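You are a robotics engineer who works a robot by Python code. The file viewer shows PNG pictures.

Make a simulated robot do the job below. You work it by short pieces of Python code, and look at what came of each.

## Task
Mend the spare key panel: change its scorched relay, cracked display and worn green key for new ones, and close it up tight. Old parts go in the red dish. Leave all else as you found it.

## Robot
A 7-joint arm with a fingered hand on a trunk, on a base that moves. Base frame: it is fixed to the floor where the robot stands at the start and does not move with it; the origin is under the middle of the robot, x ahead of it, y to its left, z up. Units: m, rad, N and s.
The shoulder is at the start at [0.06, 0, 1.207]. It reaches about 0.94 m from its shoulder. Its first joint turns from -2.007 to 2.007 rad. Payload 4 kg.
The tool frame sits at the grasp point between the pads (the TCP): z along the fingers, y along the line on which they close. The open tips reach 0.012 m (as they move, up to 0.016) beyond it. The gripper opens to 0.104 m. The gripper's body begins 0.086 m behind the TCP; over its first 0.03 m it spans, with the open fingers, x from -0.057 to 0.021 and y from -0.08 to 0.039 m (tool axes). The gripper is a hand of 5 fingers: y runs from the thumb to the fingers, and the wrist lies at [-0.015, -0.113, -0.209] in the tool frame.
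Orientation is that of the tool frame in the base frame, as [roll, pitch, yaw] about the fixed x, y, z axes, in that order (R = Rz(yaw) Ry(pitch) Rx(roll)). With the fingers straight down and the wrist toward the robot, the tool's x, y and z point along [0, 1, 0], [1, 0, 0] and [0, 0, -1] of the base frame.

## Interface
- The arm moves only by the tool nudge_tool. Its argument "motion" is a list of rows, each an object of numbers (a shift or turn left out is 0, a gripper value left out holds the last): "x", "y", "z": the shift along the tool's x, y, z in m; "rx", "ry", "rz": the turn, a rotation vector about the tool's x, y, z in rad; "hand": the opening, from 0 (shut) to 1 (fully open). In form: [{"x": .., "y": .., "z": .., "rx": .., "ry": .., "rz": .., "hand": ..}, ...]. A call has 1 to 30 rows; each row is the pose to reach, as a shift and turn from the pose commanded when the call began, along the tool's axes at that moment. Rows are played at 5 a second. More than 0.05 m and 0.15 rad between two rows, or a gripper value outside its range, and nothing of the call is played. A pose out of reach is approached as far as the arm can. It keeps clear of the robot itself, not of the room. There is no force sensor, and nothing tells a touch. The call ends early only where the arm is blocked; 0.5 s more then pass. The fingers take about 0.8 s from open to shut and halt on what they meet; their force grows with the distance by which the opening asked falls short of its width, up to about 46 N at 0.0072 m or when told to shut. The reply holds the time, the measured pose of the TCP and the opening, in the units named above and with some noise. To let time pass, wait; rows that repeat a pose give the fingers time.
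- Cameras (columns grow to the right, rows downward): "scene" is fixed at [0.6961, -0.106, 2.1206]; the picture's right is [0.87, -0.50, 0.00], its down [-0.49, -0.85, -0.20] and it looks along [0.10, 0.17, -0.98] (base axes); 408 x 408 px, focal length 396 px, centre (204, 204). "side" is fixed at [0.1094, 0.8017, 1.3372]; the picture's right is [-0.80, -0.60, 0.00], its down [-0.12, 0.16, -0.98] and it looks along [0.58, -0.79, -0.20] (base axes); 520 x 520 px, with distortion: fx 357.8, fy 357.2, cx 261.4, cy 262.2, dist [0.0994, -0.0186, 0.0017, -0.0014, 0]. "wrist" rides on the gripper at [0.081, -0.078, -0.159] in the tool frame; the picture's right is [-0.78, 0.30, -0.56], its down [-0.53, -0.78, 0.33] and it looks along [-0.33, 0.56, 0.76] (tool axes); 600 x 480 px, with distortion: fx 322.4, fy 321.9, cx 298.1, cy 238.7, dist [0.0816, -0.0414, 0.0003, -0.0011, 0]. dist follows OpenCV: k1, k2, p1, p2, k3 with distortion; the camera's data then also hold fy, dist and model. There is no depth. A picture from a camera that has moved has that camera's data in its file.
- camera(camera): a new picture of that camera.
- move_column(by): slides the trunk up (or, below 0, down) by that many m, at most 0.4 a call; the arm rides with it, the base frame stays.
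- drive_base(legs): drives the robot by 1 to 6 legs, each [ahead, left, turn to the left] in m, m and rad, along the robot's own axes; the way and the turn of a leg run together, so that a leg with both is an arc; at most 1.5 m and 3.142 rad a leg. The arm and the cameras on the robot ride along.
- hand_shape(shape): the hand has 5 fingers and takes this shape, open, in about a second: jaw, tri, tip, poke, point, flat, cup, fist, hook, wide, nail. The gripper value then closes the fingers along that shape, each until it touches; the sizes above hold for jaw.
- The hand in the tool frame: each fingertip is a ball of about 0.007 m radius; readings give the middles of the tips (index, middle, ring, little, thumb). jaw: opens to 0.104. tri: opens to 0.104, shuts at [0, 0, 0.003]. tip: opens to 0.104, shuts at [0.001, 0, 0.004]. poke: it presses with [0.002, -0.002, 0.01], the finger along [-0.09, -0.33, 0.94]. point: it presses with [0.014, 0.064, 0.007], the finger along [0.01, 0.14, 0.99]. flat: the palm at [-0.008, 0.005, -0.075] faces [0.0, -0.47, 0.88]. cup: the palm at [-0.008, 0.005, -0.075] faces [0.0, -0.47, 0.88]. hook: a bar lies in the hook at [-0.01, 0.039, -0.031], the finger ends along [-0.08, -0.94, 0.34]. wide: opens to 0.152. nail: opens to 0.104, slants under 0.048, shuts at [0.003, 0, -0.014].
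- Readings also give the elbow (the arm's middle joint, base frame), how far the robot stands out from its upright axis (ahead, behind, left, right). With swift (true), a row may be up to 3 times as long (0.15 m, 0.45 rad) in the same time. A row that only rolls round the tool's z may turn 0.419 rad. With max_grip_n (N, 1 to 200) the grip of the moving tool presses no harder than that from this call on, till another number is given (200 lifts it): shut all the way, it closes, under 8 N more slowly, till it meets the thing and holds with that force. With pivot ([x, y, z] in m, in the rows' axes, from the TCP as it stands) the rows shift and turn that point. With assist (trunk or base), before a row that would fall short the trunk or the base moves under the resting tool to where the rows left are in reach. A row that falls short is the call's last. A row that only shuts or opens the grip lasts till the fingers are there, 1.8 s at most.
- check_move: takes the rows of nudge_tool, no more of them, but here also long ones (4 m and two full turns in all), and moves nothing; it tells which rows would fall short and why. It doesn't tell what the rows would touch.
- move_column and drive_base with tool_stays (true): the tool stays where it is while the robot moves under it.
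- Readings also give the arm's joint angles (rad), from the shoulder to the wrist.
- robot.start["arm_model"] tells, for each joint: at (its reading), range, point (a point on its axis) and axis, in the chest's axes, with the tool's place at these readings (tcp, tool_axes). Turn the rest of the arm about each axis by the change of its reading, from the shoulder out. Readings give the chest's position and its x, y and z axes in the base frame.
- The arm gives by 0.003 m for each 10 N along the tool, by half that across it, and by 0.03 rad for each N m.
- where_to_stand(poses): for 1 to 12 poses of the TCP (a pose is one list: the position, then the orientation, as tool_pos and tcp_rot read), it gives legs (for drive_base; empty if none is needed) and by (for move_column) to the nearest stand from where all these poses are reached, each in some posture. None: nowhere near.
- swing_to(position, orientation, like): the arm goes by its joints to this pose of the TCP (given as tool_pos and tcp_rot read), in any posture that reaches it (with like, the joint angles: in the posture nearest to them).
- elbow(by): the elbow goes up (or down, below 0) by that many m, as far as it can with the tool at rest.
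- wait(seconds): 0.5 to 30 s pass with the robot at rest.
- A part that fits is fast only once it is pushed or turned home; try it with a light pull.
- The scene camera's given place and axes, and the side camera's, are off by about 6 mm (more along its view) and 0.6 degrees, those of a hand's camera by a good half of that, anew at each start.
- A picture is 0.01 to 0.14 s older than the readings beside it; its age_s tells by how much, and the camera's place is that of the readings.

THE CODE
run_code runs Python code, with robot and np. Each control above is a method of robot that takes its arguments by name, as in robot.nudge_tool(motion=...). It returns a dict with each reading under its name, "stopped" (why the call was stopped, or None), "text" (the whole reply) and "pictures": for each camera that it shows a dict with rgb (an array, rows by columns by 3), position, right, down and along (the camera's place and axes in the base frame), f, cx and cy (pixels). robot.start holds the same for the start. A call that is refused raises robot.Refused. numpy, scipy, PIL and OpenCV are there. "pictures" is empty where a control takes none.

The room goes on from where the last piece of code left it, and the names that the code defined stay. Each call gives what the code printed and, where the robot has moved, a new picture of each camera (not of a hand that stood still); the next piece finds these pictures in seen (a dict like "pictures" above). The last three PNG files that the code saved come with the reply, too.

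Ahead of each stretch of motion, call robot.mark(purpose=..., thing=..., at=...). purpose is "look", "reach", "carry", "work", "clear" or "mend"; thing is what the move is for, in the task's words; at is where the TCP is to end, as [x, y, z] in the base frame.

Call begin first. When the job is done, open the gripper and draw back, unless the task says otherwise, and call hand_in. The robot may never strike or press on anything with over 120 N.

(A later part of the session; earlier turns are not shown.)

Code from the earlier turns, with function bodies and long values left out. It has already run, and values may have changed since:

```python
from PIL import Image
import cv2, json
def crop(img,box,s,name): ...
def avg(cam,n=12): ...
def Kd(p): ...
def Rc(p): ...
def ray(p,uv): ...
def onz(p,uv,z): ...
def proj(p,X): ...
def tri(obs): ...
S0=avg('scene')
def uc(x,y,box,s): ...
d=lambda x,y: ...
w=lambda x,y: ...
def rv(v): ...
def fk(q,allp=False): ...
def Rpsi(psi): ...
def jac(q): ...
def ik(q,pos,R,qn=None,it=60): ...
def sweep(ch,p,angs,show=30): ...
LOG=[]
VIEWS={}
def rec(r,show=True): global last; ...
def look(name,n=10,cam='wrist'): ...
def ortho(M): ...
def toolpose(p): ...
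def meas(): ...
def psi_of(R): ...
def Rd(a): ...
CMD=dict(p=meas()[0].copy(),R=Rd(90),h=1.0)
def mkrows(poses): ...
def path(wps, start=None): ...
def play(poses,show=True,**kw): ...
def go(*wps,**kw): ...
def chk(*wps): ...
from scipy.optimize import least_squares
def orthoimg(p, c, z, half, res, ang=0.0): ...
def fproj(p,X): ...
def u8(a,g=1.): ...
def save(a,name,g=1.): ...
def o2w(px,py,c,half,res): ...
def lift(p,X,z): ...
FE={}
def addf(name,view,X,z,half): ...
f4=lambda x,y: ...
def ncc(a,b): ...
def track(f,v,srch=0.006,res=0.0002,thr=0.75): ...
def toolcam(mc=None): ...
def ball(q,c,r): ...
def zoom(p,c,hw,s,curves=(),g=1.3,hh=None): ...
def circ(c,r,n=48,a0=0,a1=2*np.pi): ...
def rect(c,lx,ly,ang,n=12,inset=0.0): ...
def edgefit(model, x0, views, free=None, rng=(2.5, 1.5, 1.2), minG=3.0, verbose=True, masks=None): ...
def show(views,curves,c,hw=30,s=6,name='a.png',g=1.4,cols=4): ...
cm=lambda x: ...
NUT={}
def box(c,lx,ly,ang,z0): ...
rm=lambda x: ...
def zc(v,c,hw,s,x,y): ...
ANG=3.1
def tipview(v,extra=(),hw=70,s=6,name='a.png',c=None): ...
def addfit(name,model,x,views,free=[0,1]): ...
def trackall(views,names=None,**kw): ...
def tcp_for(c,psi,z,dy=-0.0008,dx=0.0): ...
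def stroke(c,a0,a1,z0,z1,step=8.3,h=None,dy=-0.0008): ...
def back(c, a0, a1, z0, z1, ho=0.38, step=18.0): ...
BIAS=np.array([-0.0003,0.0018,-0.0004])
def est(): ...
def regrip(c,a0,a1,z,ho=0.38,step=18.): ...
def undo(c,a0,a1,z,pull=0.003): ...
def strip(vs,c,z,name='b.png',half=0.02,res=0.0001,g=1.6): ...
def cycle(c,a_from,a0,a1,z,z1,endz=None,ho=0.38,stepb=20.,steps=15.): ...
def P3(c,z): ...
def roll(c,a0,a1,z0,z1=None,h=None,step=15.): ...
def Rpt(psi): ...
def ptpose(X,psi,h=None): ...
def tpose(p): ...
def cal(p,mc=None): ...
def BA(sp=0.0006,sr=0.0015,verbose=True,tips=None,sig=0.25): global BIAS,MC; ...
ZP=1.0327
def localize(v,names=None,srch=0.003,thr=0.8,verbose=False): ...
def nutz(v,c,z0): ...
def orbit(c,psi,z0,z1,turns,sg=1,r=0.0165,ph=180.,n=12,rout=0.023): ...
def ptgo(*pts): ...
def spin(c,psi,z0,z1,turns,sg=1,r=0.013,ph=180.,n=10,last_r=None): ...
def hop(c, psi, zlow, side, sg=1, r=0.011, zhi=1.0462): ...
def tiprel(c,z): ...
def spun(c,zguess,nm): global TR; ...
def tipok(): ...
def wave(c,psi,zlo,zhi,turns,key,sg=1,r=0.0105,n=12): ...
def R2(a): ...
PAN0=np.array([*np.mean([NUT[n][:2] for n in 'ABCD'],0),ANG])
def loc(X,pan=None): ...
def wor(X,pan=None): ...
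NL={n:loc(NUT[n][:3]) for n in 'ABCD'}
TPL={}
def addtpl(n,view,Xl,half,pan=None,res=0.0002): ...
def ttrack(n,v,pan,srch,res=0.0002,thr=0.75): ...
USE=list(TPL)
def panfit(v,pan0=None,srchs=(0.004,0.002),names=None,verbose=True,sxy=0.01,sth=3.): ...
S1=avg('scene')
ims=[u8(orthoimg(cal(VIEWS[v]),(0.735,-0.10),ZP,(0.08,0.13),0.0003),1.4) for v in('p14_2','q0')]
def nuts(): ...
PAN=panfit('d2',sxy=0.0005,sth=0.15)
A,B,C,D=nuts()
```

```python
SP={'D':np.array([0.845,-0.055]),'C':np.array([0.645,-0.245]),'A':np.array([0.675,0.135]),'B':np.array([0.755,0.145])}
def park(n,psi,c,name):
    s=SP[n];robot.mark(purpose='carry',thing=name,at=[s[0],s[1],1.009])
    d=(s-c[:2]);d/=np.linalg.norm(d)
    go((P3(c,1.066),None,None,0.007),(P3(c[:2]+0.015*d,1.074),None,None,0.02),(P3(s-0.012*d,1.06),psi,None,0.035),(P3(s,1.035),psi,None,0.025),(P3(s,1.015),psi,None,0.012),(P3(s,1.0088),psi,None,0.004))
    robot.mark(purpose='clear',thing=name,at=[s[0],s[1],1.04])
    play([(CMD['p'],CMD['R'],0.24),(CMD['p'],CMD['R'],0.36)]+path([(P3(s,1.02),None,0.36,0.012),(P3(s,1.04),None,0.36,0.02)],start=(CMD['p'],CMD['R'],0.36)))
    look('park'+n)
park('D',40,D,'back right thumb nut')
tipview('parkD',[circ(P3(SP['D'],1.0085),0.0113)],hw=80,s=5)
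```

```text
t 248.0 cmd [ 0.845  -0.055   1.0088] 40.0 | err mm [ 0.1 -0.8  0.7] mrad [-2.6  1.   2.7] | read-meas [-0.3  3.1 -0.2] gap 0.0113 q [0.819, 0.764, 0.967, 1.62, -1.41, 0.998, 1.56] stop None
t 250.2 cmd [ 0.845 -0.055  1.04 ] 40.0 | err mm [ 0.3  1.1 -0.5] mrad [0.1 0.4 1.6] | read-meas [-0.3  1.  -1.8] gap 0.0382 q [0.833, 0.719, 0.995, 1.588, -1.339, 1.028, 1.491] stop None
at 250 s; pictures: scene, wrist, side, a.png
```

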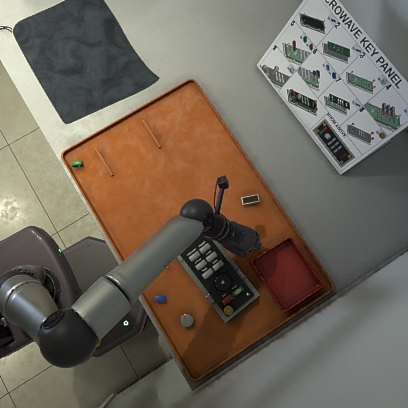

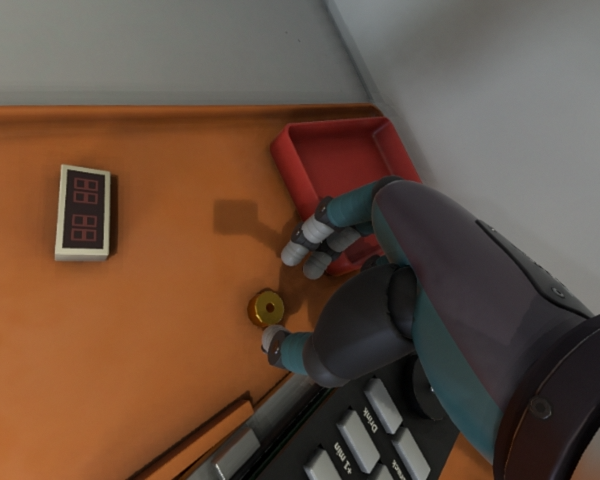

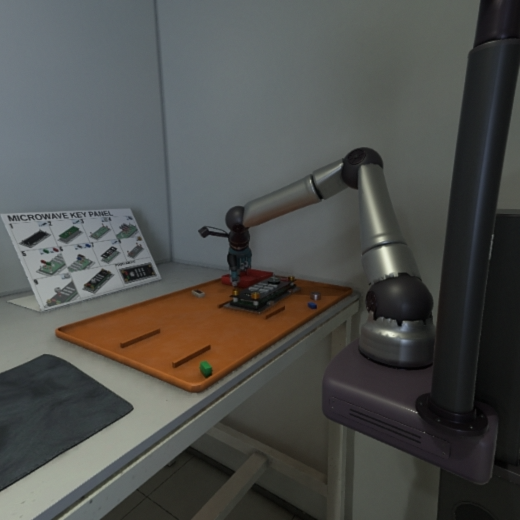

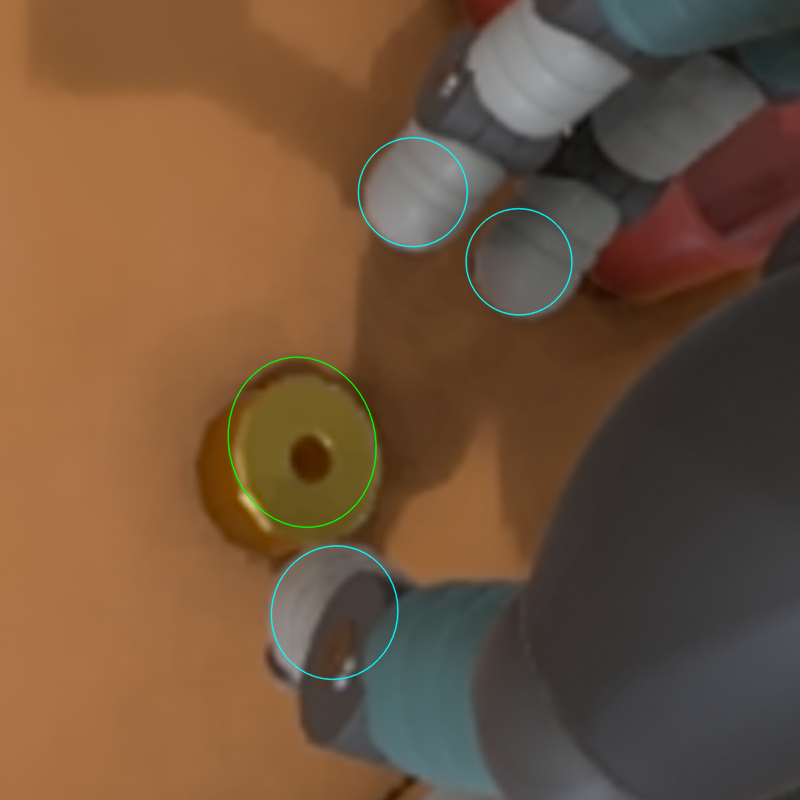

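```python
def takeoff(n,name,a0=5,a1=35):
    global PAN,A,B,C,D
    c=wor(NL[n]);robot.mark(purpose='reach',thing=name,at=[c[0],c[1],1.0487])
    p=CMD['p'];d=c[:2]-p[:2];d/=np.linalg.norm(d)
    go((P3(p[:2]+0.015*d,1.068),None,0.37,0.03),(P3(c[:2]-0.012*d,1.072),a0,0.37,0.04),(P3(c,1.062),a0,0.36,0.015))
    look('t0'+n);PAN=panfit('t0'+n,sxy=0.0007,sth=0.2);A,B,C,D=nuts();c=wor(NL[n])
    x=edgefit(cm,[c[0],c[1],1.0484,0.0113],['t0'+n],free=[0,1],rng=(4,2,1.2),verbose=False);print('model',c[:2],'seen',x[:2],'hand',tpose(VIEWS['t0'+n])[0]-CMD['p'])
    assert np.linalg.norm(x[:2]-c[:2])<0.002
    c=(c+x[:3])/2
    robot.mark(purpose='work',thing=name,at=[c[0],c[1],1.053])
    play(path([(P3(c,1.053),a0,0.34,0.01),(P3(c,1.0487),a0,0.32,0.005)])+[(P3(c,1.0487),Rd(a0),0.0)]+roll(c,a0,a1,1.0487,step=15)+[(P3(c,1.051),Rd(a1),None),(P3(c,1.053),Rd(a1),None)],max_grip_n=8)
    look('t1'+n);dz=(est()-CMD['p'])[2];print('dz',dz);return c,dz
c,dz=takeoff('B','back left thumb nut')
Image.fromarray(np.hstack([tipview('t0B',[circ(P3(c,1.0483),0.0113)],hw=55,s=6,name=None),tipview('t1B',[circ(P3(c,1.0483),0.0113)],hw=55,s=6,name=None)])).save('a.png')
```

```text
t 252.9 cmd [0.7551 0.045  1.062 ] 5.0 | err mm [ 0.4  0.3 -0.5] mrad [0.4 1.5 2.7] | read-meas [-1.2  0.1  0.7] gap 0.0382 q [0.585, 0.571, 0.974, 1.684, -1.086, 1.485, 2.154] stop None
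t0B panel [738.3 -78.8] 7.33 ['drink', 'start', 'crack'] rms 0.09
model [0.7554 0.0453] seen [0.7556 0.0455] hand [ 0.0001 -0.0006  0.0003]
t 255.8 cmd [0.7555 0.0454 1.053 ] 35.0 | err mm [ 1.7 -1.2 -0.3] mrad [-3.5 -2.8 -3.1] | read-meas [-0.6  2.4 -0.4] gap 0.0122 q [0.81, 0.487, 1.115, 1.887, -1.225, 1.124, 1.806] stop None
dz -0.00020357954133798373
at 256 s; pictures: scene, wrist, side, a.png
```

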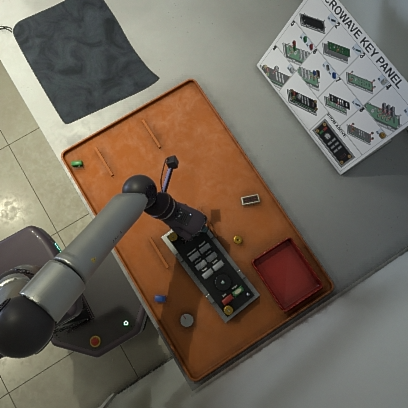

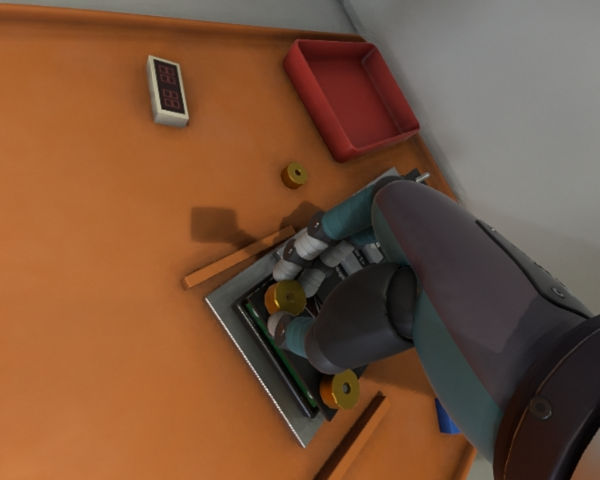

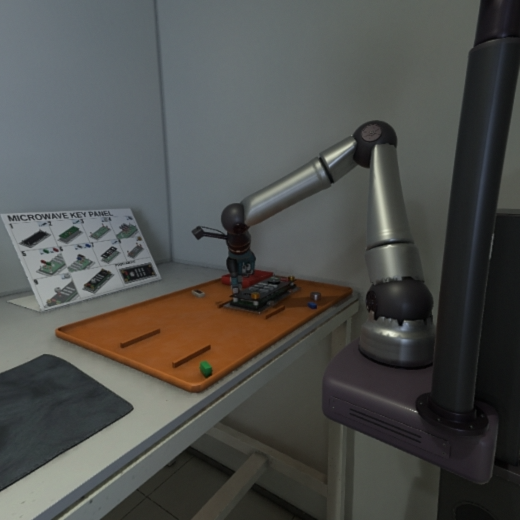

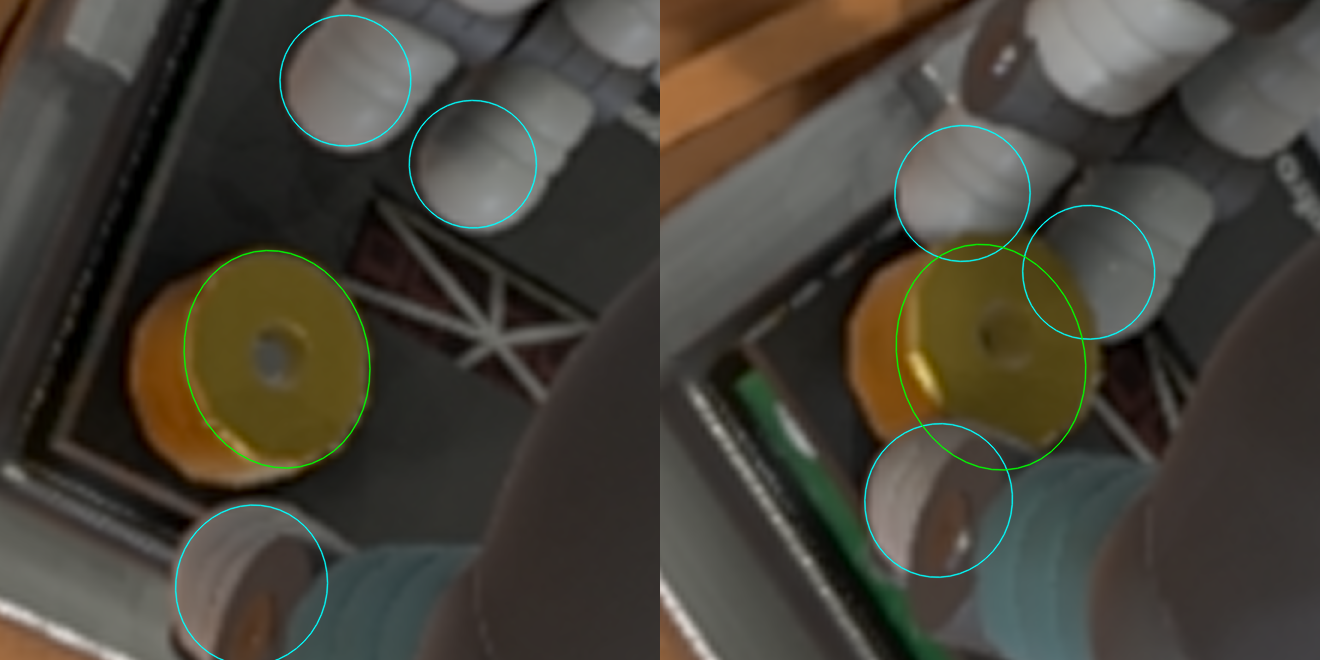

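```python
SP['B']=np.array([0.755,0.135]);SP['A']=np.array([0.68,0.13])
park('B',30,c,'back left thumb nut')
c,dz=takeoff('A','front left thumb nut')
Image.fromarray(np.hstack([tipview('t0A',[circ(P3(c,1.0483),0.0113)],hw=55,s=6,name=None),tipview('t1A',[circ(P3(c,1.0483),0.0113)],hw=55,s=6,name=None)])).save('a.png')
```

```text
t 258.5 cmd [0.755  0.135  1.0088] 30.0 | err mm [ 0.4 -1.   0.7] mrad [-4.7 -0.8 -3.7] | read-meas [ 1.   2.8 -0.7] gap 0.0122 q [0.463, 0.635, 1.021, 1.843, -1.271, 1.309, 2.129] stop None
t 260.8 cmd [0.755 0.135 1.04 ] 30.0 | err mm [1.2 1.1 0.2] mrad [-3.9 -0.5 -3.3] | read-meas [-1.9  0.6 -0.9] gap 0.0377 q [0.487, 0.572, 1.052, 1.813, -1.206, 1.332, 2.056] stop None
t 262.9 cmd [0.6903 0.0369 1.062 ] 5.0 | err mm [0.4 0.3 0.9] mrad [ 1.9  4.9 -0. ] | read-meas [ 0.8  0.9 -0.8] gap 0.0373 q [0.74, 0.389, 1.047, 1.904, -0.984, 1.379, 2.161] stop None
t0A panel [738.4 -78.6] 7.32 ['half', 'defr', 's10', 'm1', 'snack', 'drink', 'start', 'stop', 'crack'] rms 0.2
model [0.6905 0.0371] seen [0.6915 0.0377] hand [ 0.0009 -0.0001  0.0004]
t 266.2 cmd [0.691  0.0374 1.053 ] 35.0 | err mm [ 0.1 -1.6 -0.7] mrad [ 0.5  3.  -0.7] | read-meas [1.2 2.7 0.4] gap 0.0151 q [1.03, 0.251, 1.216, 2.084, -1.068, 0.958, 1.754] stop None
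dz -0.00020854504419709485
at 266 s; pictures: scene, wrist, side, a.png
```

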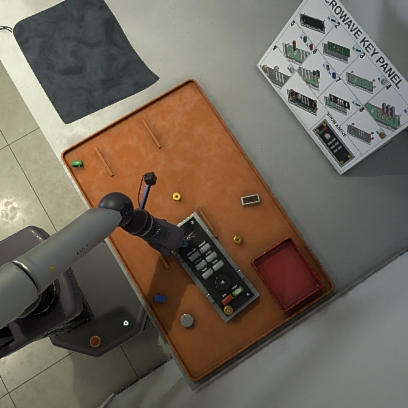

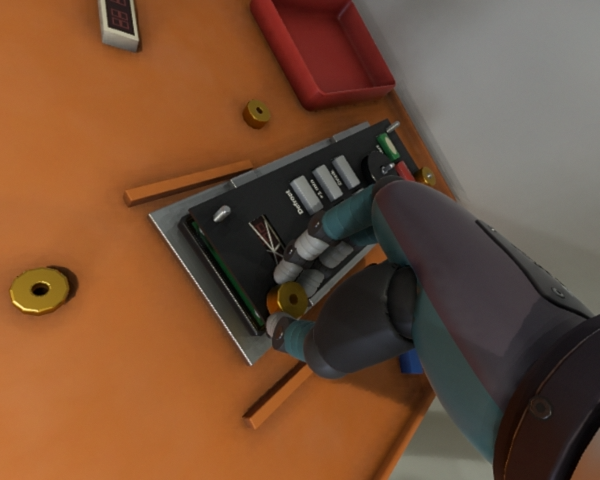

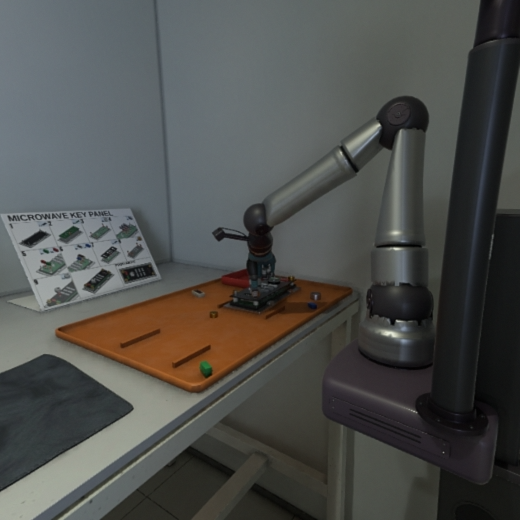

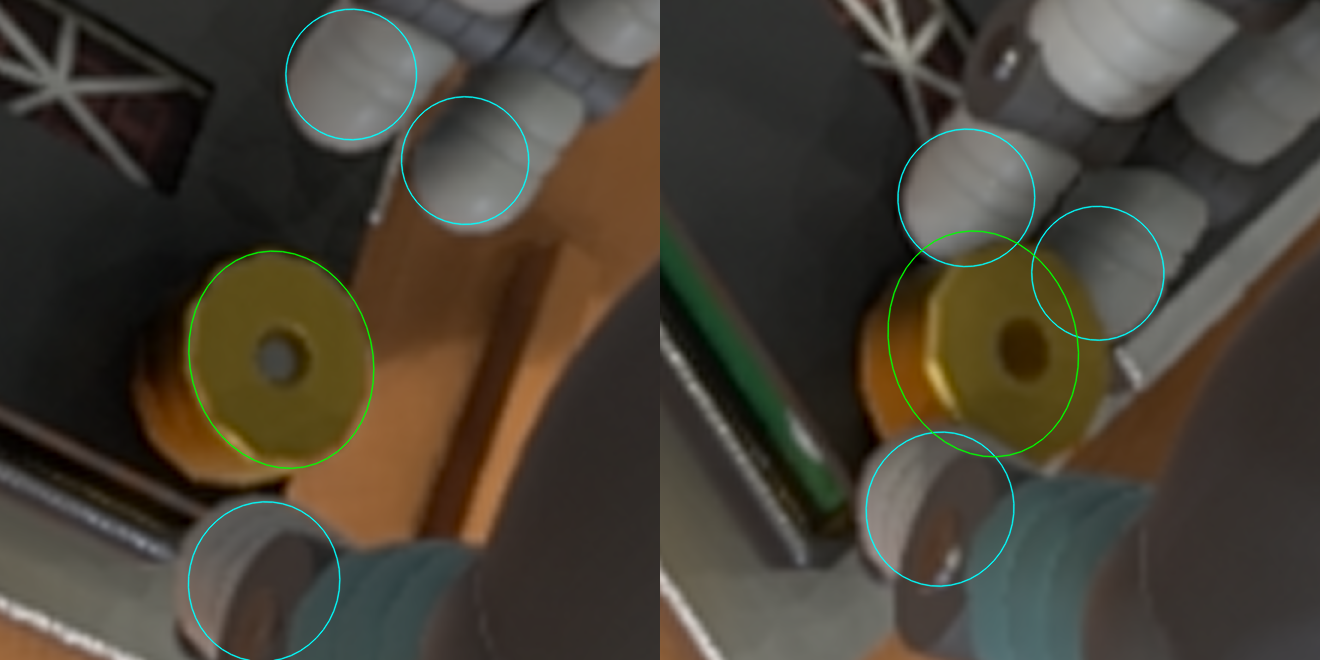

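```python
park('A',30,c,'front left thumb nut')
c=wor(NL['C']);robot.mark(purpose='reach',thing='front right thumb nut',at=[c[0],c[1],1.047])
go(([0.683,0.11,1.07],None,0.37,0.03),(P3(c[:2]+[0,0.012],1.072),-68,0.37,0.04),(P3(c,1.06),-70,0.36,0.015))
look('t0C');PAN=panfit('t0C',sxy=0.0007,sth=0.2);A,B,C,D=nuts();c=wor(NL['C'])
x=edgefit(cm,[c[0],c[1],1.0443,0.0113],['t0C'],free=[0,1],rng=(4,2,1.2),verbose=False);print('model',c[:2],'seen',x[:2],'hand',tpose(VIEWS['t0C'])[0]-CMD['p']);print(last['elbow'],last['stands out'])
assert np.linalg.norm(x[:2]-c[:2])<0.002
c=(c+x[:3])/2
robot.mark(purpose='work',thing='front right thumb nut',at=[c[0],c[1],1.047])
play(path([(P3(c,1.052),-70,0.34,0.01),(P3(c,1.0466),-70,0.32,0.006)])+[(P3(c,1.0466),Rd(-70),0.0)]+roll(c,-70,98,1.0466,step=14),max_grip_n=10)
look('c2');print(last['elbow'],last['stands out'],last['fingertips'],est()-CMD['p']);panfit('c2')
Image.fromarray(np.hstack([tipview('t0C',[circ(P3(c,1.0443),0.0113)],hw=55,s=6,name=None),tipview('c2',[circ(P3(c,1.0447),0.0113)],hw=55,s=6,name=None)])).save('a.png')
```

```text
t 268.9 cmd [0.68   0.13   1.0088] 30.0 | err mm [0.1 0.  0.3] mrad [-1.5  3.3  3.7] | read-meas [-0.   2.7 -2.3] gap 0.0135 q [0.574, 0.456, 1.11, 2.084, -1.176, 1.216, 2.204] stop None
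t 271.1 cmd [0.68 0.13 1.04] 30.0 | err mm [ 1.   0.9 -0.1] mrad [-1.8  2.6  3.9] | read-meas [-0.9  1.  -0.3] gap 0.0376 q [0.642, 0.363, 1.166, 2.053, -1.079, 1.222, 2.094] stop None
t 275.7 cmd [ 0.7213 -0.2027  1.06  ] -70.0 | err mm [-0.7 -1.9  0.2] mrad [-4.1  4.8  1.5] | read-meas [ 0.4  2.7 -0.3] gap 0.0377 q [0.693, 0.831, 0.497, 1.059, -0.738, 1.873, 2.531] stop None
t0C panel [738.3 -77.7] 7.33 ['start'] rms 0.03
model [ 0.7211 -0.2018] seen [ 0.7214 -0.2022] hand [-0.0001 -0.0016  0.0002]
[0.4903, -0.0647, 1.3529] [0.649, 0.276, 0.276, 0.34]
t 280.6 cmd [ 0.7213 -0.202   1.0466] 98.0 | err mm [0.1 3.  2.3] mrad [-4.3 -5.   2. ] | read-meas [-1.2  2.  -0.5] gap 0.014 q [1.669, 1.011, 1.463, 1.642, -0.824, 0.813, -0.323] stop None
[0.2659, -0.1938, 1.3011] [0.544, 0.276, 0.276, 0.377] [[0.0085, 0.0104, 0.0039], [-0.0079, 0.0156, 0.0041], [-0.025, -0.004, -0.0658], [-0.0368, -0.0065, -0.0701], [-0.001, -0.0159, 0.0027]] [-0.0004  0.0033  0.0024]
c2 panel [738.6 -78.7] 7.57 ['defr', 's10', 'm1', 'snack', 'drink', 'start', 'stop'] rms 0.09
at 281 s; pictures: scene, wrist, side, a.png
```

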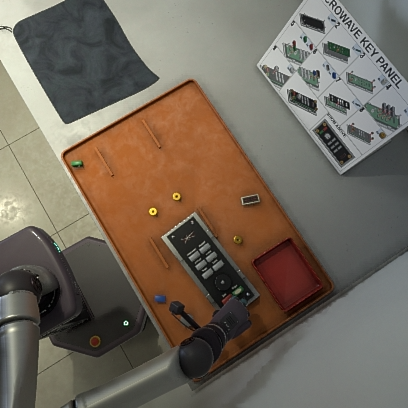

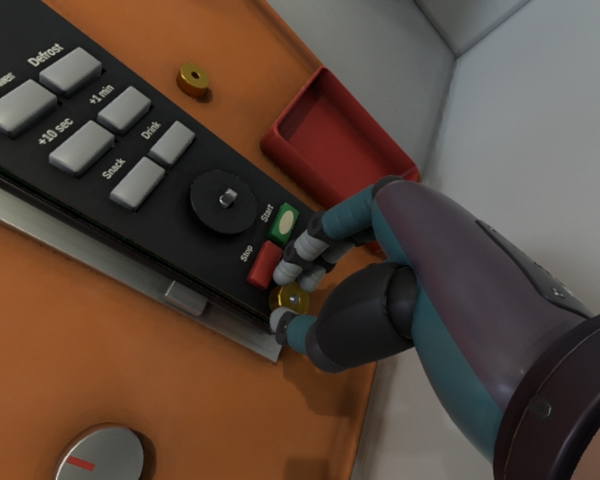

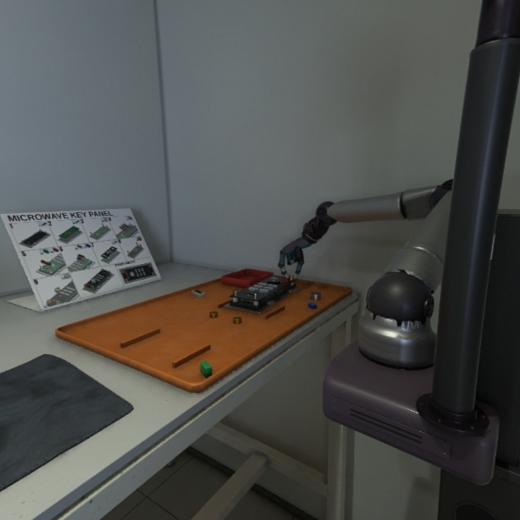

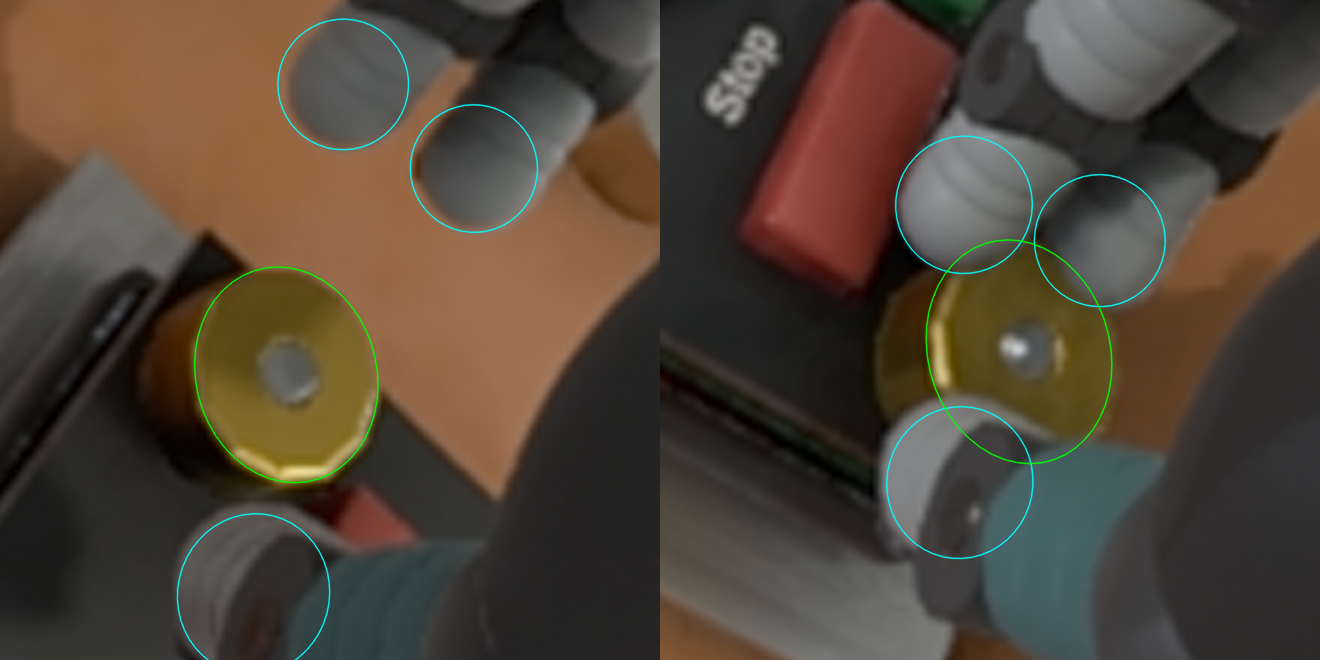

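```python
def fkw(l):
    T=fk(np.array(l['joint angles']));Ca=np.array(l['chest axes']).T
    return Ca@T[:3,3]+l['chest position']
for l in LOG[-14:]:
    if 'cmd' in l: print(np.round((fkw(l)-l['cmd'][0])*1e3,1),np.round((l['meas'][0]-l['cmd'][0])*1e3,1),np.round((np.array(l['tool_pos'])-BIAS-l['cmd'][0])*1e3,1),l['joint angles'],l['chest position'],l['robot x, y, heading'])
T,pts,_=fk(np.array(last['joint angles']),True);print(pts+last['chest position'])
print(last['text'])
S1=avg('scene');crop(S1['rgb'],(0,280,300,408),4,'a.png')
```

```text
[ 1.6 -0.2  0.6] [ 0.3 -2.3  0.4] [ 1.7 -1.3 -0.2] [0.932, 0.731, 0.878, 1.456, -1.26, 1.255, 1.726] [0.2355, 0.0993, 1.1172] [0.232, 0.1029, -0.001]
[ 2.1  0.7 -0.8] [0.8 0.3 0.3] [ 1.8 -0.8 -0. ] [1.246, 0.716, 1.089, 1.621, -1.274, 0.82, 1.096] [0.2355, 0.0996, 1.1174] [0.2321, 0.1029, -0.001]
[-1.5  0.4  0.4] [ 0.1 -0.8  0.7] [0.2 0.8 1.1] [0.819, 0.764, 0.967, 1.62, -1.41, 0.998, 1.56] [0.2338, 0.0992, 1.1162] [0.232, 0.1029, -0.001]
[-1.   0.5 -0.4] [ 0.3  1.1 -0.5] [ 0.4  0.6 -1.7] [0.833, 0.719, 0.995, 1.588, -1.339, 1.028, 1.491] [0.2337, 0.0993, 1.1162] [0.232, 0.1029, -0.001]
[ 1.9  1.1 -0.9] [ 0.4  0.3 -0.5] [-0.4 -1.2  0.8] [0.585, 0.571, 0.974, 1.684, -1.086, 1.485, 2.154] [0.2362, 0.1013, 1.1155] [0.232, 0.1029, -0.001]
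[ 0.8  1.4 -0.6] [ 1.7 -1.2 -0.3] [ 1.5 -0.3 -0.1] [0.81, 0.487, 1.115, 1.887, -1.225, 1.124, 1.806] [0.2353, 0.1015, 1.117] [0.232, 0.1029, -0.001]
[ 1.   1.  -0.1] [ 0.4 -1.   0.7] [1.8 0.3 0.6] [0.463, 0.635, 1.021, 1.843, -1.271, 1.309, 2.129] [0.2356, 0.1018, 1.1167] [0.232, 0.1029, -0.001]
[ 0.7  1.8 -0.1] [1.2 1.1 0.2] [-0.3  0.2 -0.1] [0.487, 0.572, 1.052, 1.813, -1.206, 1.332, 2.056] [0.2355, 0.1018, 1.1167] [0.232, 0.1029, -0.001]
[ 0.7  1.7 -0.3] [0.4 0.3 0.9] [ 1.6 -0.3  0.7] [0.74, 0.389, 1.047, 1.904, -0.984, 1.379, 2.161] [0.2351, 0.1016, 1.1166] [0.232, 0.1029, -0.001]
[ 0.7 -0.2  0.5] [ 0.1 -1.6 -0.7] [ 1.7 -0.4  0.3] [1.03, 0.251, 1.216, 2.084, -1.068, 0.958, 1.754] [0.2344, 0.1008, 1.117] [0.2321, 0.1029, -0.001]
[ 0.3  0.9 -0.8] [0.1 0.  0.3] [ 0.5  1.2 -1.4] [0.574, 0.456, 1.11, 2.084, -1.176, 1.216, 2.204] [0.2348, 0.1007, 1.1177] [0.232, 0.1029, -0.001]
[-0.7 -0.2  0.1] [ 1.   0.9 -0.1] [0.5 0.4 0.2] [0.642, 0.363, 1.166, 2.053, -1.079, 1.222, 2.094] [0.2346, 0.1008, 1.1176] [0.232, 0.1029, -0.001]
[ 0.3 -0.8  1.3] [-0.7 -1.9  0.2] [ 0.2 -0.7  0.5] [0.693, 0.831, 0.497, 1.059, -0.738, 1.873, 2.531] [0.2359, 0.1, 1.1173] [0.232, 0.1029, -0.001]
[-1.2  3.3  0. ] [0.1 3.  2.3] [-0.8  3.5  2.4] [1.669, 1.011, 1.463, 1.642, -0.824, 0.813, -0.323] [0.2323, 0.0997, 1.1146] [0.232, 0.103, -0.001]
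[[ 0.2922  0.0994  1.0147]
 [ 0.2922  0.0994  1.1147]
 [ 0.2834  0.0108  1.1704]
 [ 0.2631 -0.1958  1.3005]
 [ 0.3737 -0.2063  1.2861]
 [ 0.6086 -0.2287  1.2555]
 [ 0.6506 -0.223   1.1998]]
clock: 280.6
tool_pos: [0.7201, -0.197, 1.0484]
tcp_rot: [3.138, 0.003, 1.712]
finger_gap: 0.014
shape: tri
fingertips: [[0.0085, 0.0104, 0.0039], [-0.0079, 0.0156, 0.0041], [-0.025, -0.004, -0.0658], [-0.0368, -0.0065, -0.0701], [-0.001, -0.0159, 0.0027]]
joint angles: [1.669, 1.011, 1.463, 1.642, -0.824, 0.813, -0.323]
elbow: [0.2659, -0.1938, 1.3011]
joints allow a turn about the tool's z of: [3.491, -1.745]
trunk travel left (down, up): [-0.697, 0.293]
robot x, y, heading: [0.232, 0.103, -0.001]
stands out: [0.544, 0.276, 0.276, 0.377]
chest position: [0.2323, 0.0997, 1.1146]
chest axes: [[1.0, 0.0001, -0.0003], [-0.0001, 1.0, 0.0], [0.0003, 0.0, 1.0]]
at 281 s; pictures: a.png
```

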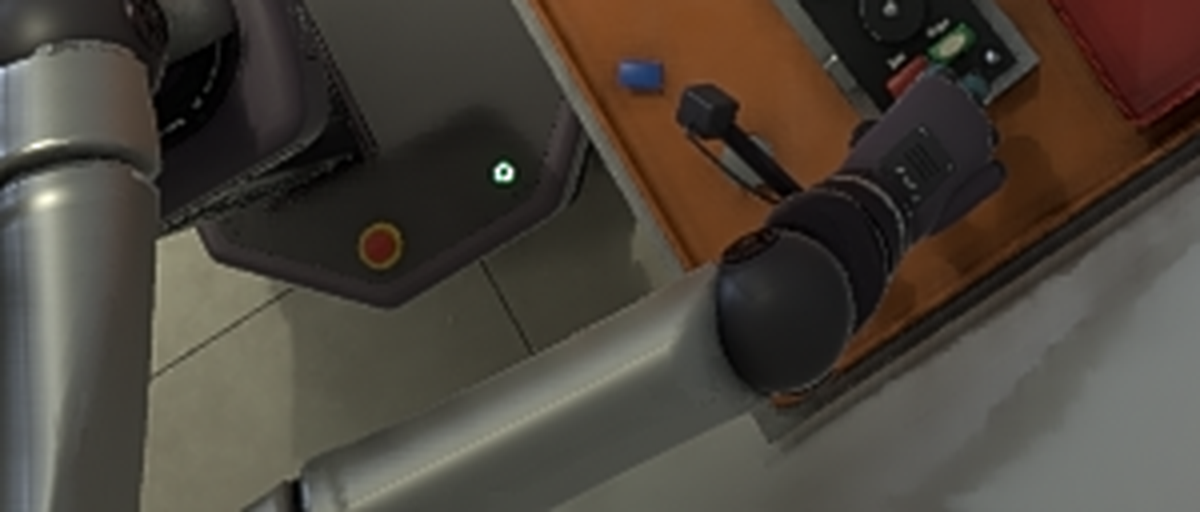

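```python
def cyc(c,a_from,a0,a1,z,zup=0.0012,endz=None,ho=0.37,stepb=20.,steps=15.):
    out=[(P3(c,z+zup),Rd(a_from),ho)]
    n=int(np.ceil(abs(a0-a_from)/stepb))
    out+=[(P3(c,z+zup),Rd(a_from+(a0-a_from)*i/n),ho) for i in range(1,n+1)]
    out+=[(P3(c,z),Rd(a0),ho-0.05),(P3(c,z),Rd(a0),0.0)]
    n=int(np.ceil(abs(a1-a0)/steps))
    out+=[(P3(c,z),Rd(a0+(a1-a0)*i/n),0.0) for i in range(1,n+1)]
    if endz is not None: out+=[(P3(c,endz),Rd(a1),0.0)]
    return out
c=np.array([0.7216,-0.2026,0]);turned=63+168;names=['c2'];af=98
for k in range(2):
    play(cyc(c,af,-70,85,1.0466),max_grip_n=10);af=85;turned+=155
    nm='c3_%d'%k;look(nm,6);pn=panfit(nm);names.append(nm);print(np.round((est()-CMD['p'])*1e3,1),last['elbow'])
strip(names,c,1.0445,half=0.02)
```

```text
t 287.0 cmd [ 0.7216 -0.2026  1.0466] 85.0 | err mm [0.7 3.1 2.1] mrad [-8.2 -1.2  7.1] | read-meas [ 0.3  1.6 -0.4] gap 0.0158 q [1.658, 0.862, 1.361, 1.714, -0.853, 0.674, -0.045] stop None
c3_0 panel [739.2 -79.3] 7.55 ['m1', 'snack', 'drink', 'start', 'stop'] rms 0.08
[1.  3.1 2.2] [0.268, -0.1642, 1.3449]
t 293.6 cmd [ 0.7216 -0.2026  1.0466] 85.0 | err mm [2.  3.3 1.5] mrad [-3.8 -4.5  2.4] | read-meas [-0.9  1.5 -0.6] gap 0.0195 q [1.653, 0.85, 1.347, 1.714, -0.831, 0.658, -0.054] stop None
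c3_1 panel [738.7 -78.7] 7.4 ['m1', 'snack', 'drink', 'start', 'stop'] rms 0.1
[1.7 3.3 1.5] [0.2741, -0.162, 1.3456]
at 294 s; pictures: scene, wrist, side, b.png
```

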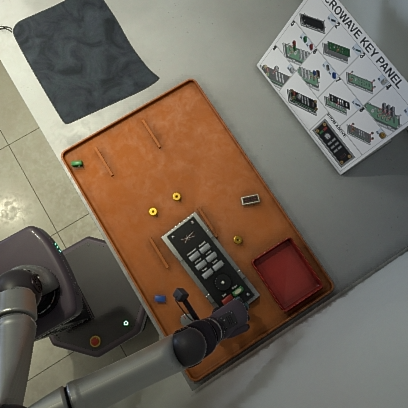

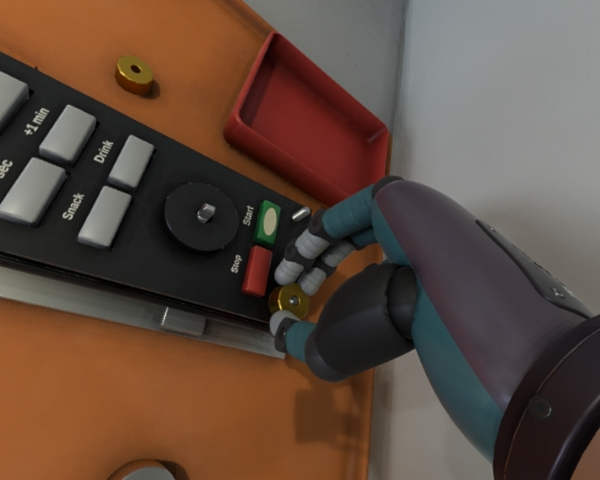

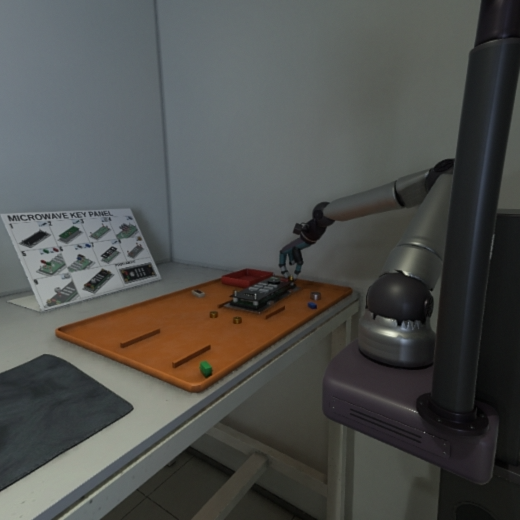

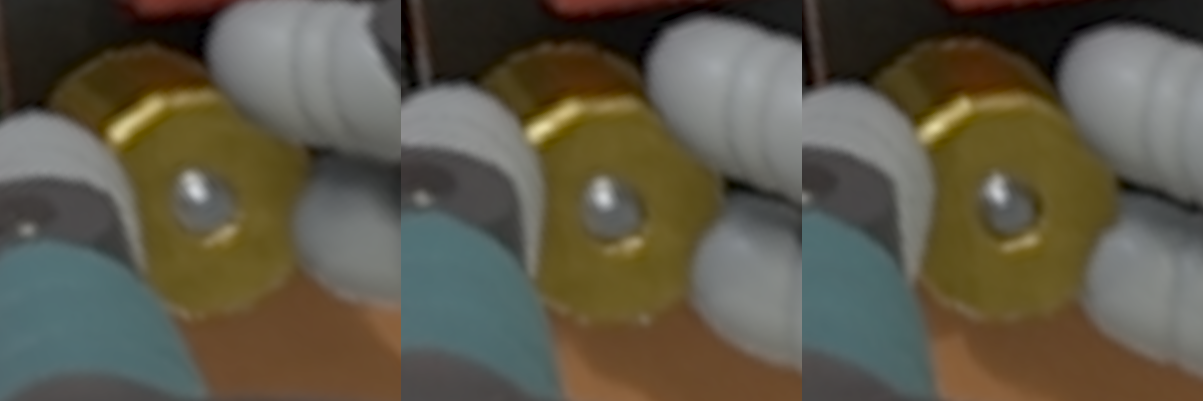

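```python
def angs(a0,a1):
    # faster where the arm is at ease, slower where the elbow has to swing
    out=[];a=a0;sg=np.sign(a1-a0)
    while abs(a1-a)>1e-6:
        st=16. if a+sg*8<25 else 8.5
        a=a1 if abs(a1-a)<st*1.25 else a+sg*st;out.append(a)
    return out
def cyc(c,a_from,a0,a1,z,zup=0.0012,endz=None,ho=0.37,stepb=20.):
    out=[(P3(c,z+zup),Rd(a_from),ho)]
    n=int(np.ceil(abs(a0-a_from)/stepb))
    out+=[(P3(c,z+zup),Rd(a_from+(a0-a_from)*i/n),ho) for i in range(1,n+1)]
    out+=[(P3(c,z),Rd(a0),ho-0.05),(P3(c,z),Rd(a0),0.0)]
    out+=[(P3(c,z),Rd(a),0.0) for a in angs(a0,a1)]
    if endz is not None: out+=[(P3(c,endz),Rd(a1),0.0)]
    return out
names=['c3_1']
for k in range(4):
    top=1.0442+turned/360*0.0008
    play(cyc(c,85,-70,85,max(1.0466,top+0.0004)),max_grip_n=10,show=False);turned+=155
    nm='c4_%d'%k;look(nm,6);pn=panfit(nm);names.append(nm);print(turned,np.round((est()-CMD['p'])*1e3,1),last['elbow'])
    if np.linalg.norm(wor(NL['C'],pn)[:2]-c[:2])>0.0025:break
strip(names,c,1.0445,half=0.015)
```

```text
c4_0 panel [738.4 -78.1] 7.36 ['m1', 'snack', 'drink', 'start', 'stop'] rms 0.08
696 [0.6 6.5 1.8] [0.2715, -0.1603, 1.3481]
c4_1 panel [738.3 -78.1] 7.4 ['m1', 'snack', 'drink', 'start', 'stop'] rms 0.1
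851 [1.5 4.1 2. ] [0.2735, -0.1566, 1.3541]
c4_2 panel [738.4 -79.2] 7.33 ['m1', 'snack', 'drink', 'start', 'stop'] rms 0.09
1006 [0.6 4.8 0.1] [0.2715, -0.1557, 1.3569]
c4_3 panel [738.6 -79. ] 7.27 ['m1', 'snack', 'drink', 'start', 'stop'] rms 0.1
1161 [1.1 3.7 0.8] [0.2758, -0.1497, 1.3573]
at 320 s; pictures: scene, wrist, side, b.png
```

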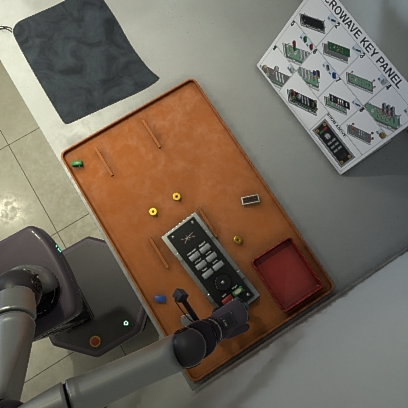

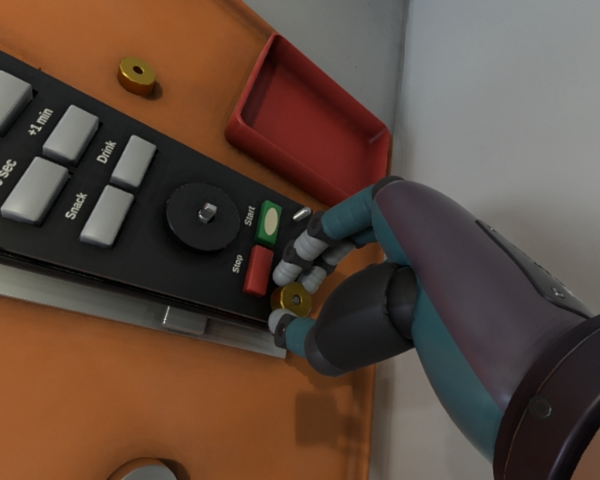

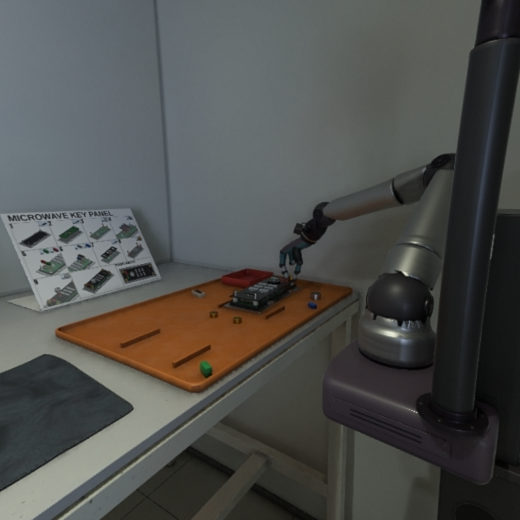

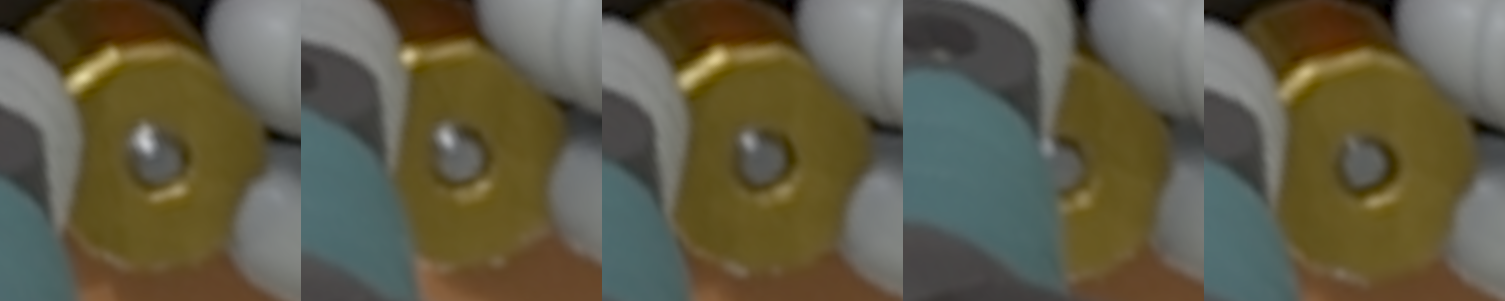

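```python
names=['c4_3'];af=85
for k in range(4):
    top=1.0442+turned/360*0.0008
    play(cyc(c,af,-72,50,top+0.0002,zup=0.0),max_grip_n=10,show=False);turned+=122;af=50
    nm='c5_%d'%k;look(nm,6);pn=panfit(nm);names.append(nm);print(turned,np.round((est()-CMD['p'])*1e3,1),last['elbow'],last['joint angles'],round(nutz(nm,c,top),4))
    if np.linalg.norm(wor(NL['C'],pn)[:2]-c[:2])>0.0025:break
strip(names,c,1.0445,half=0.015)
```

```text
c5_0 panel [737.4 -78.5] 7.33 ['snack', 'drink', 'start', 'stop'] rms 0.1
1283 [2.9 4.4 0.9] [0.3401, -0.0415, 1.4308] [1.269, 0.438, 0.81, 1.815, -0.862, 0.475, 0.747] 1.0475
c5_1 panel [737.6 -78.4] 7.27 ['snack', 'drink', 'start', 'stop'] rms 0.09
1405 [2.6 4.4 0.7] [0.3397, -0.0373, 1.4318] [1.243, 0.431, 0.778, 1.815, -0.843, 0.469, 0.735] 1.0476
c5_2 panel [737.2 -78.5] 7.32 ['snack', 'drink', 'start', 'stop'] rms 0.09
1527 [2.  4.  0.6] [0.3399, -0.0372, 1.4365] [1.241, 0.428, 0.771, 1.813, -0.826, 0.468, 0.719] 1.0484
c5_3 panel [738.1 -78.2] 7.39 ['snack', 'start', 'stop'] rms 0.04
1649 [2.  3.5 0.5] [0.3421, -0.0363, 1.4353] [1.234, 0.422, 0.761, 1.815, -0.817, 0.463, 0.719] 1.0478
at 347 s; pictures: scene, wrist, side, b.png
```

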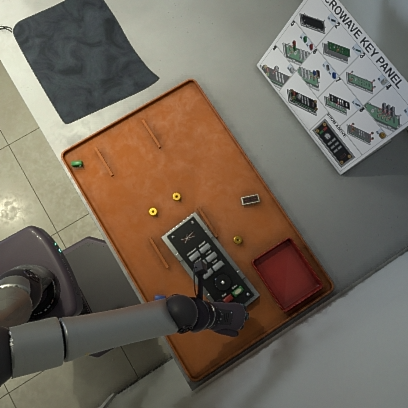

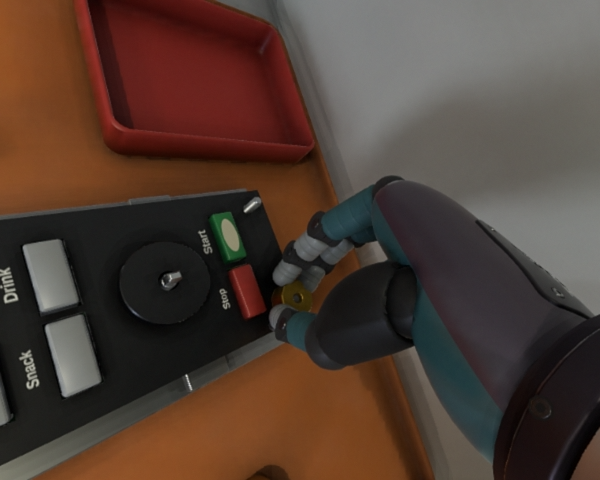

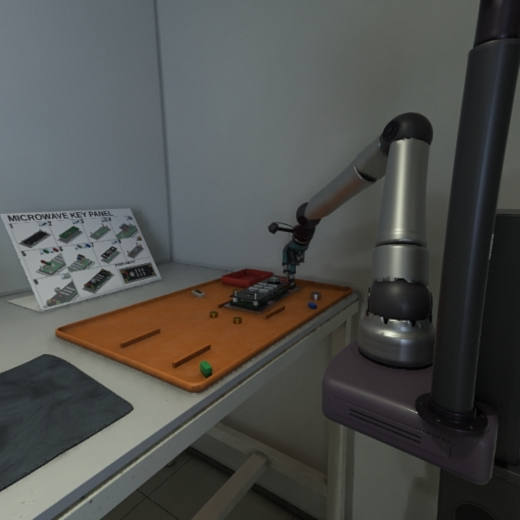

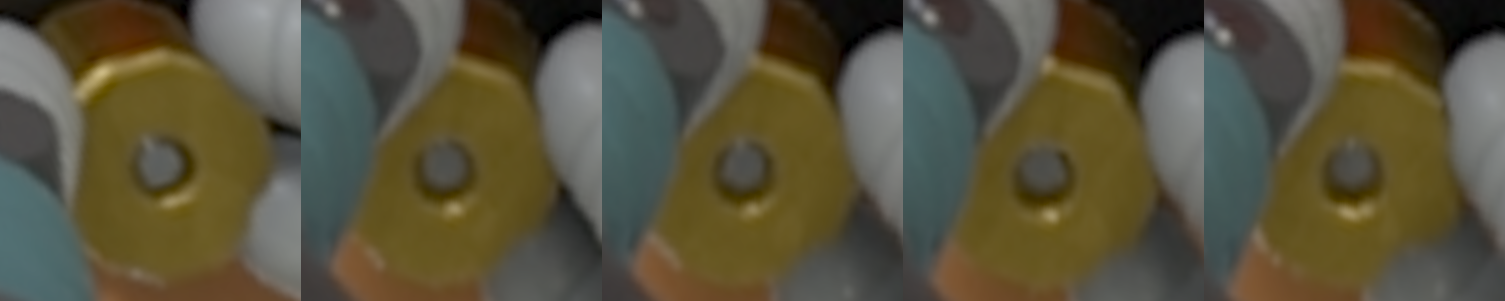

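```python
s=cyc(c,50,-72,50,1.0481,zup=0.0)
k=[i for i,r_ in enumerate(s) if r_[2]==0.0][0]
play(s[:k]);look('c6',6);pn=panfit('c6');print(np.round((tpose(VIEWS['c6'])[0]-CMD['p'])*1e3,1),wor(NL['C'],pn));print(last['text'])
print(robot.check_move(motion=[dict(z=0.0)])['text'])
tips=np.array(last['fingertips']);print(CMD['p']+tips@CMD['R'].T)
tipview('c6',[circ(P3(c,1.048),0.0113)],hw=55,s=7)
```

```text
t 351.1 cmd [ 0.7216 -0.2026  1.0481] -72.0 | err mm [ 1.1  1.  -0.1] mrad [ 1.3  4.6 -1.2] | read-meas [-0.2  0.3 -0.1] gap 0.0343 q [0.571, 0.815, 0.244, 1.061, -0.574, 1.805, 2.491] stop None
no marks
[1.2 0.4 0.1] [ 0.7211 -0.2018  1.0442]
clock: 351.1
tool_pos: [0.7225, -0.2013, 1.0479]
tcp_rot: [-3.141, 0.001, -1.258]
finger_gap: 0.0343
shape: tri
fingertips: [[0.0083, 0.0243, 0.004], [-0.0077, 0.0244, 0.0037], [-0.0247, -0.0065, -0.0553], [-0.0368, -0.0075, -0.0625], [-0.0002, -0.0237, 0.0028]]
joint angles: [0.571, 0.815, 0.244, 1.061, -0.574, 1.805, 2.491]
elbow: [0.5099, -0.0369, 1.3544]
joints allow a turn about the tool's z of: [0.524, -4.712]
trunk travel left (down, up): [-0.697, 0.293]
robot x, y, heading: [0.232, 0.1029, -0.001]
stands out: [0.653, 0.276, 0.276, 0.336]
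chest position: [0.2341, 0.1003, 1.116]
chest axes: [[1.0, 0.0001, -0.0017], [0.0, 1.0, 0.0004], [0.0017, -0.0004, 1.0]]
every row is in reach
fingertips at the last pose, as now bent (base frame): [[0.701, -0.216, 1.044], [0.696, -0.2, 1.044], [0.721, -0.176, 1.103], [0.718, -0.164, 1.11], [0.745, -0.194, 1.045]]
[[ 0.7011 -0.218   1.0441]
 [ 0.696  -0.2028  1.0444]
 [ 0.7201 -0.1771  1.1034]
 [ 0.7174 -0.1653  1.1106]
 [ 0.7441 -0.1951  1.0453]]
at 351 s; pictures: scene, wrist, side, a.png
```

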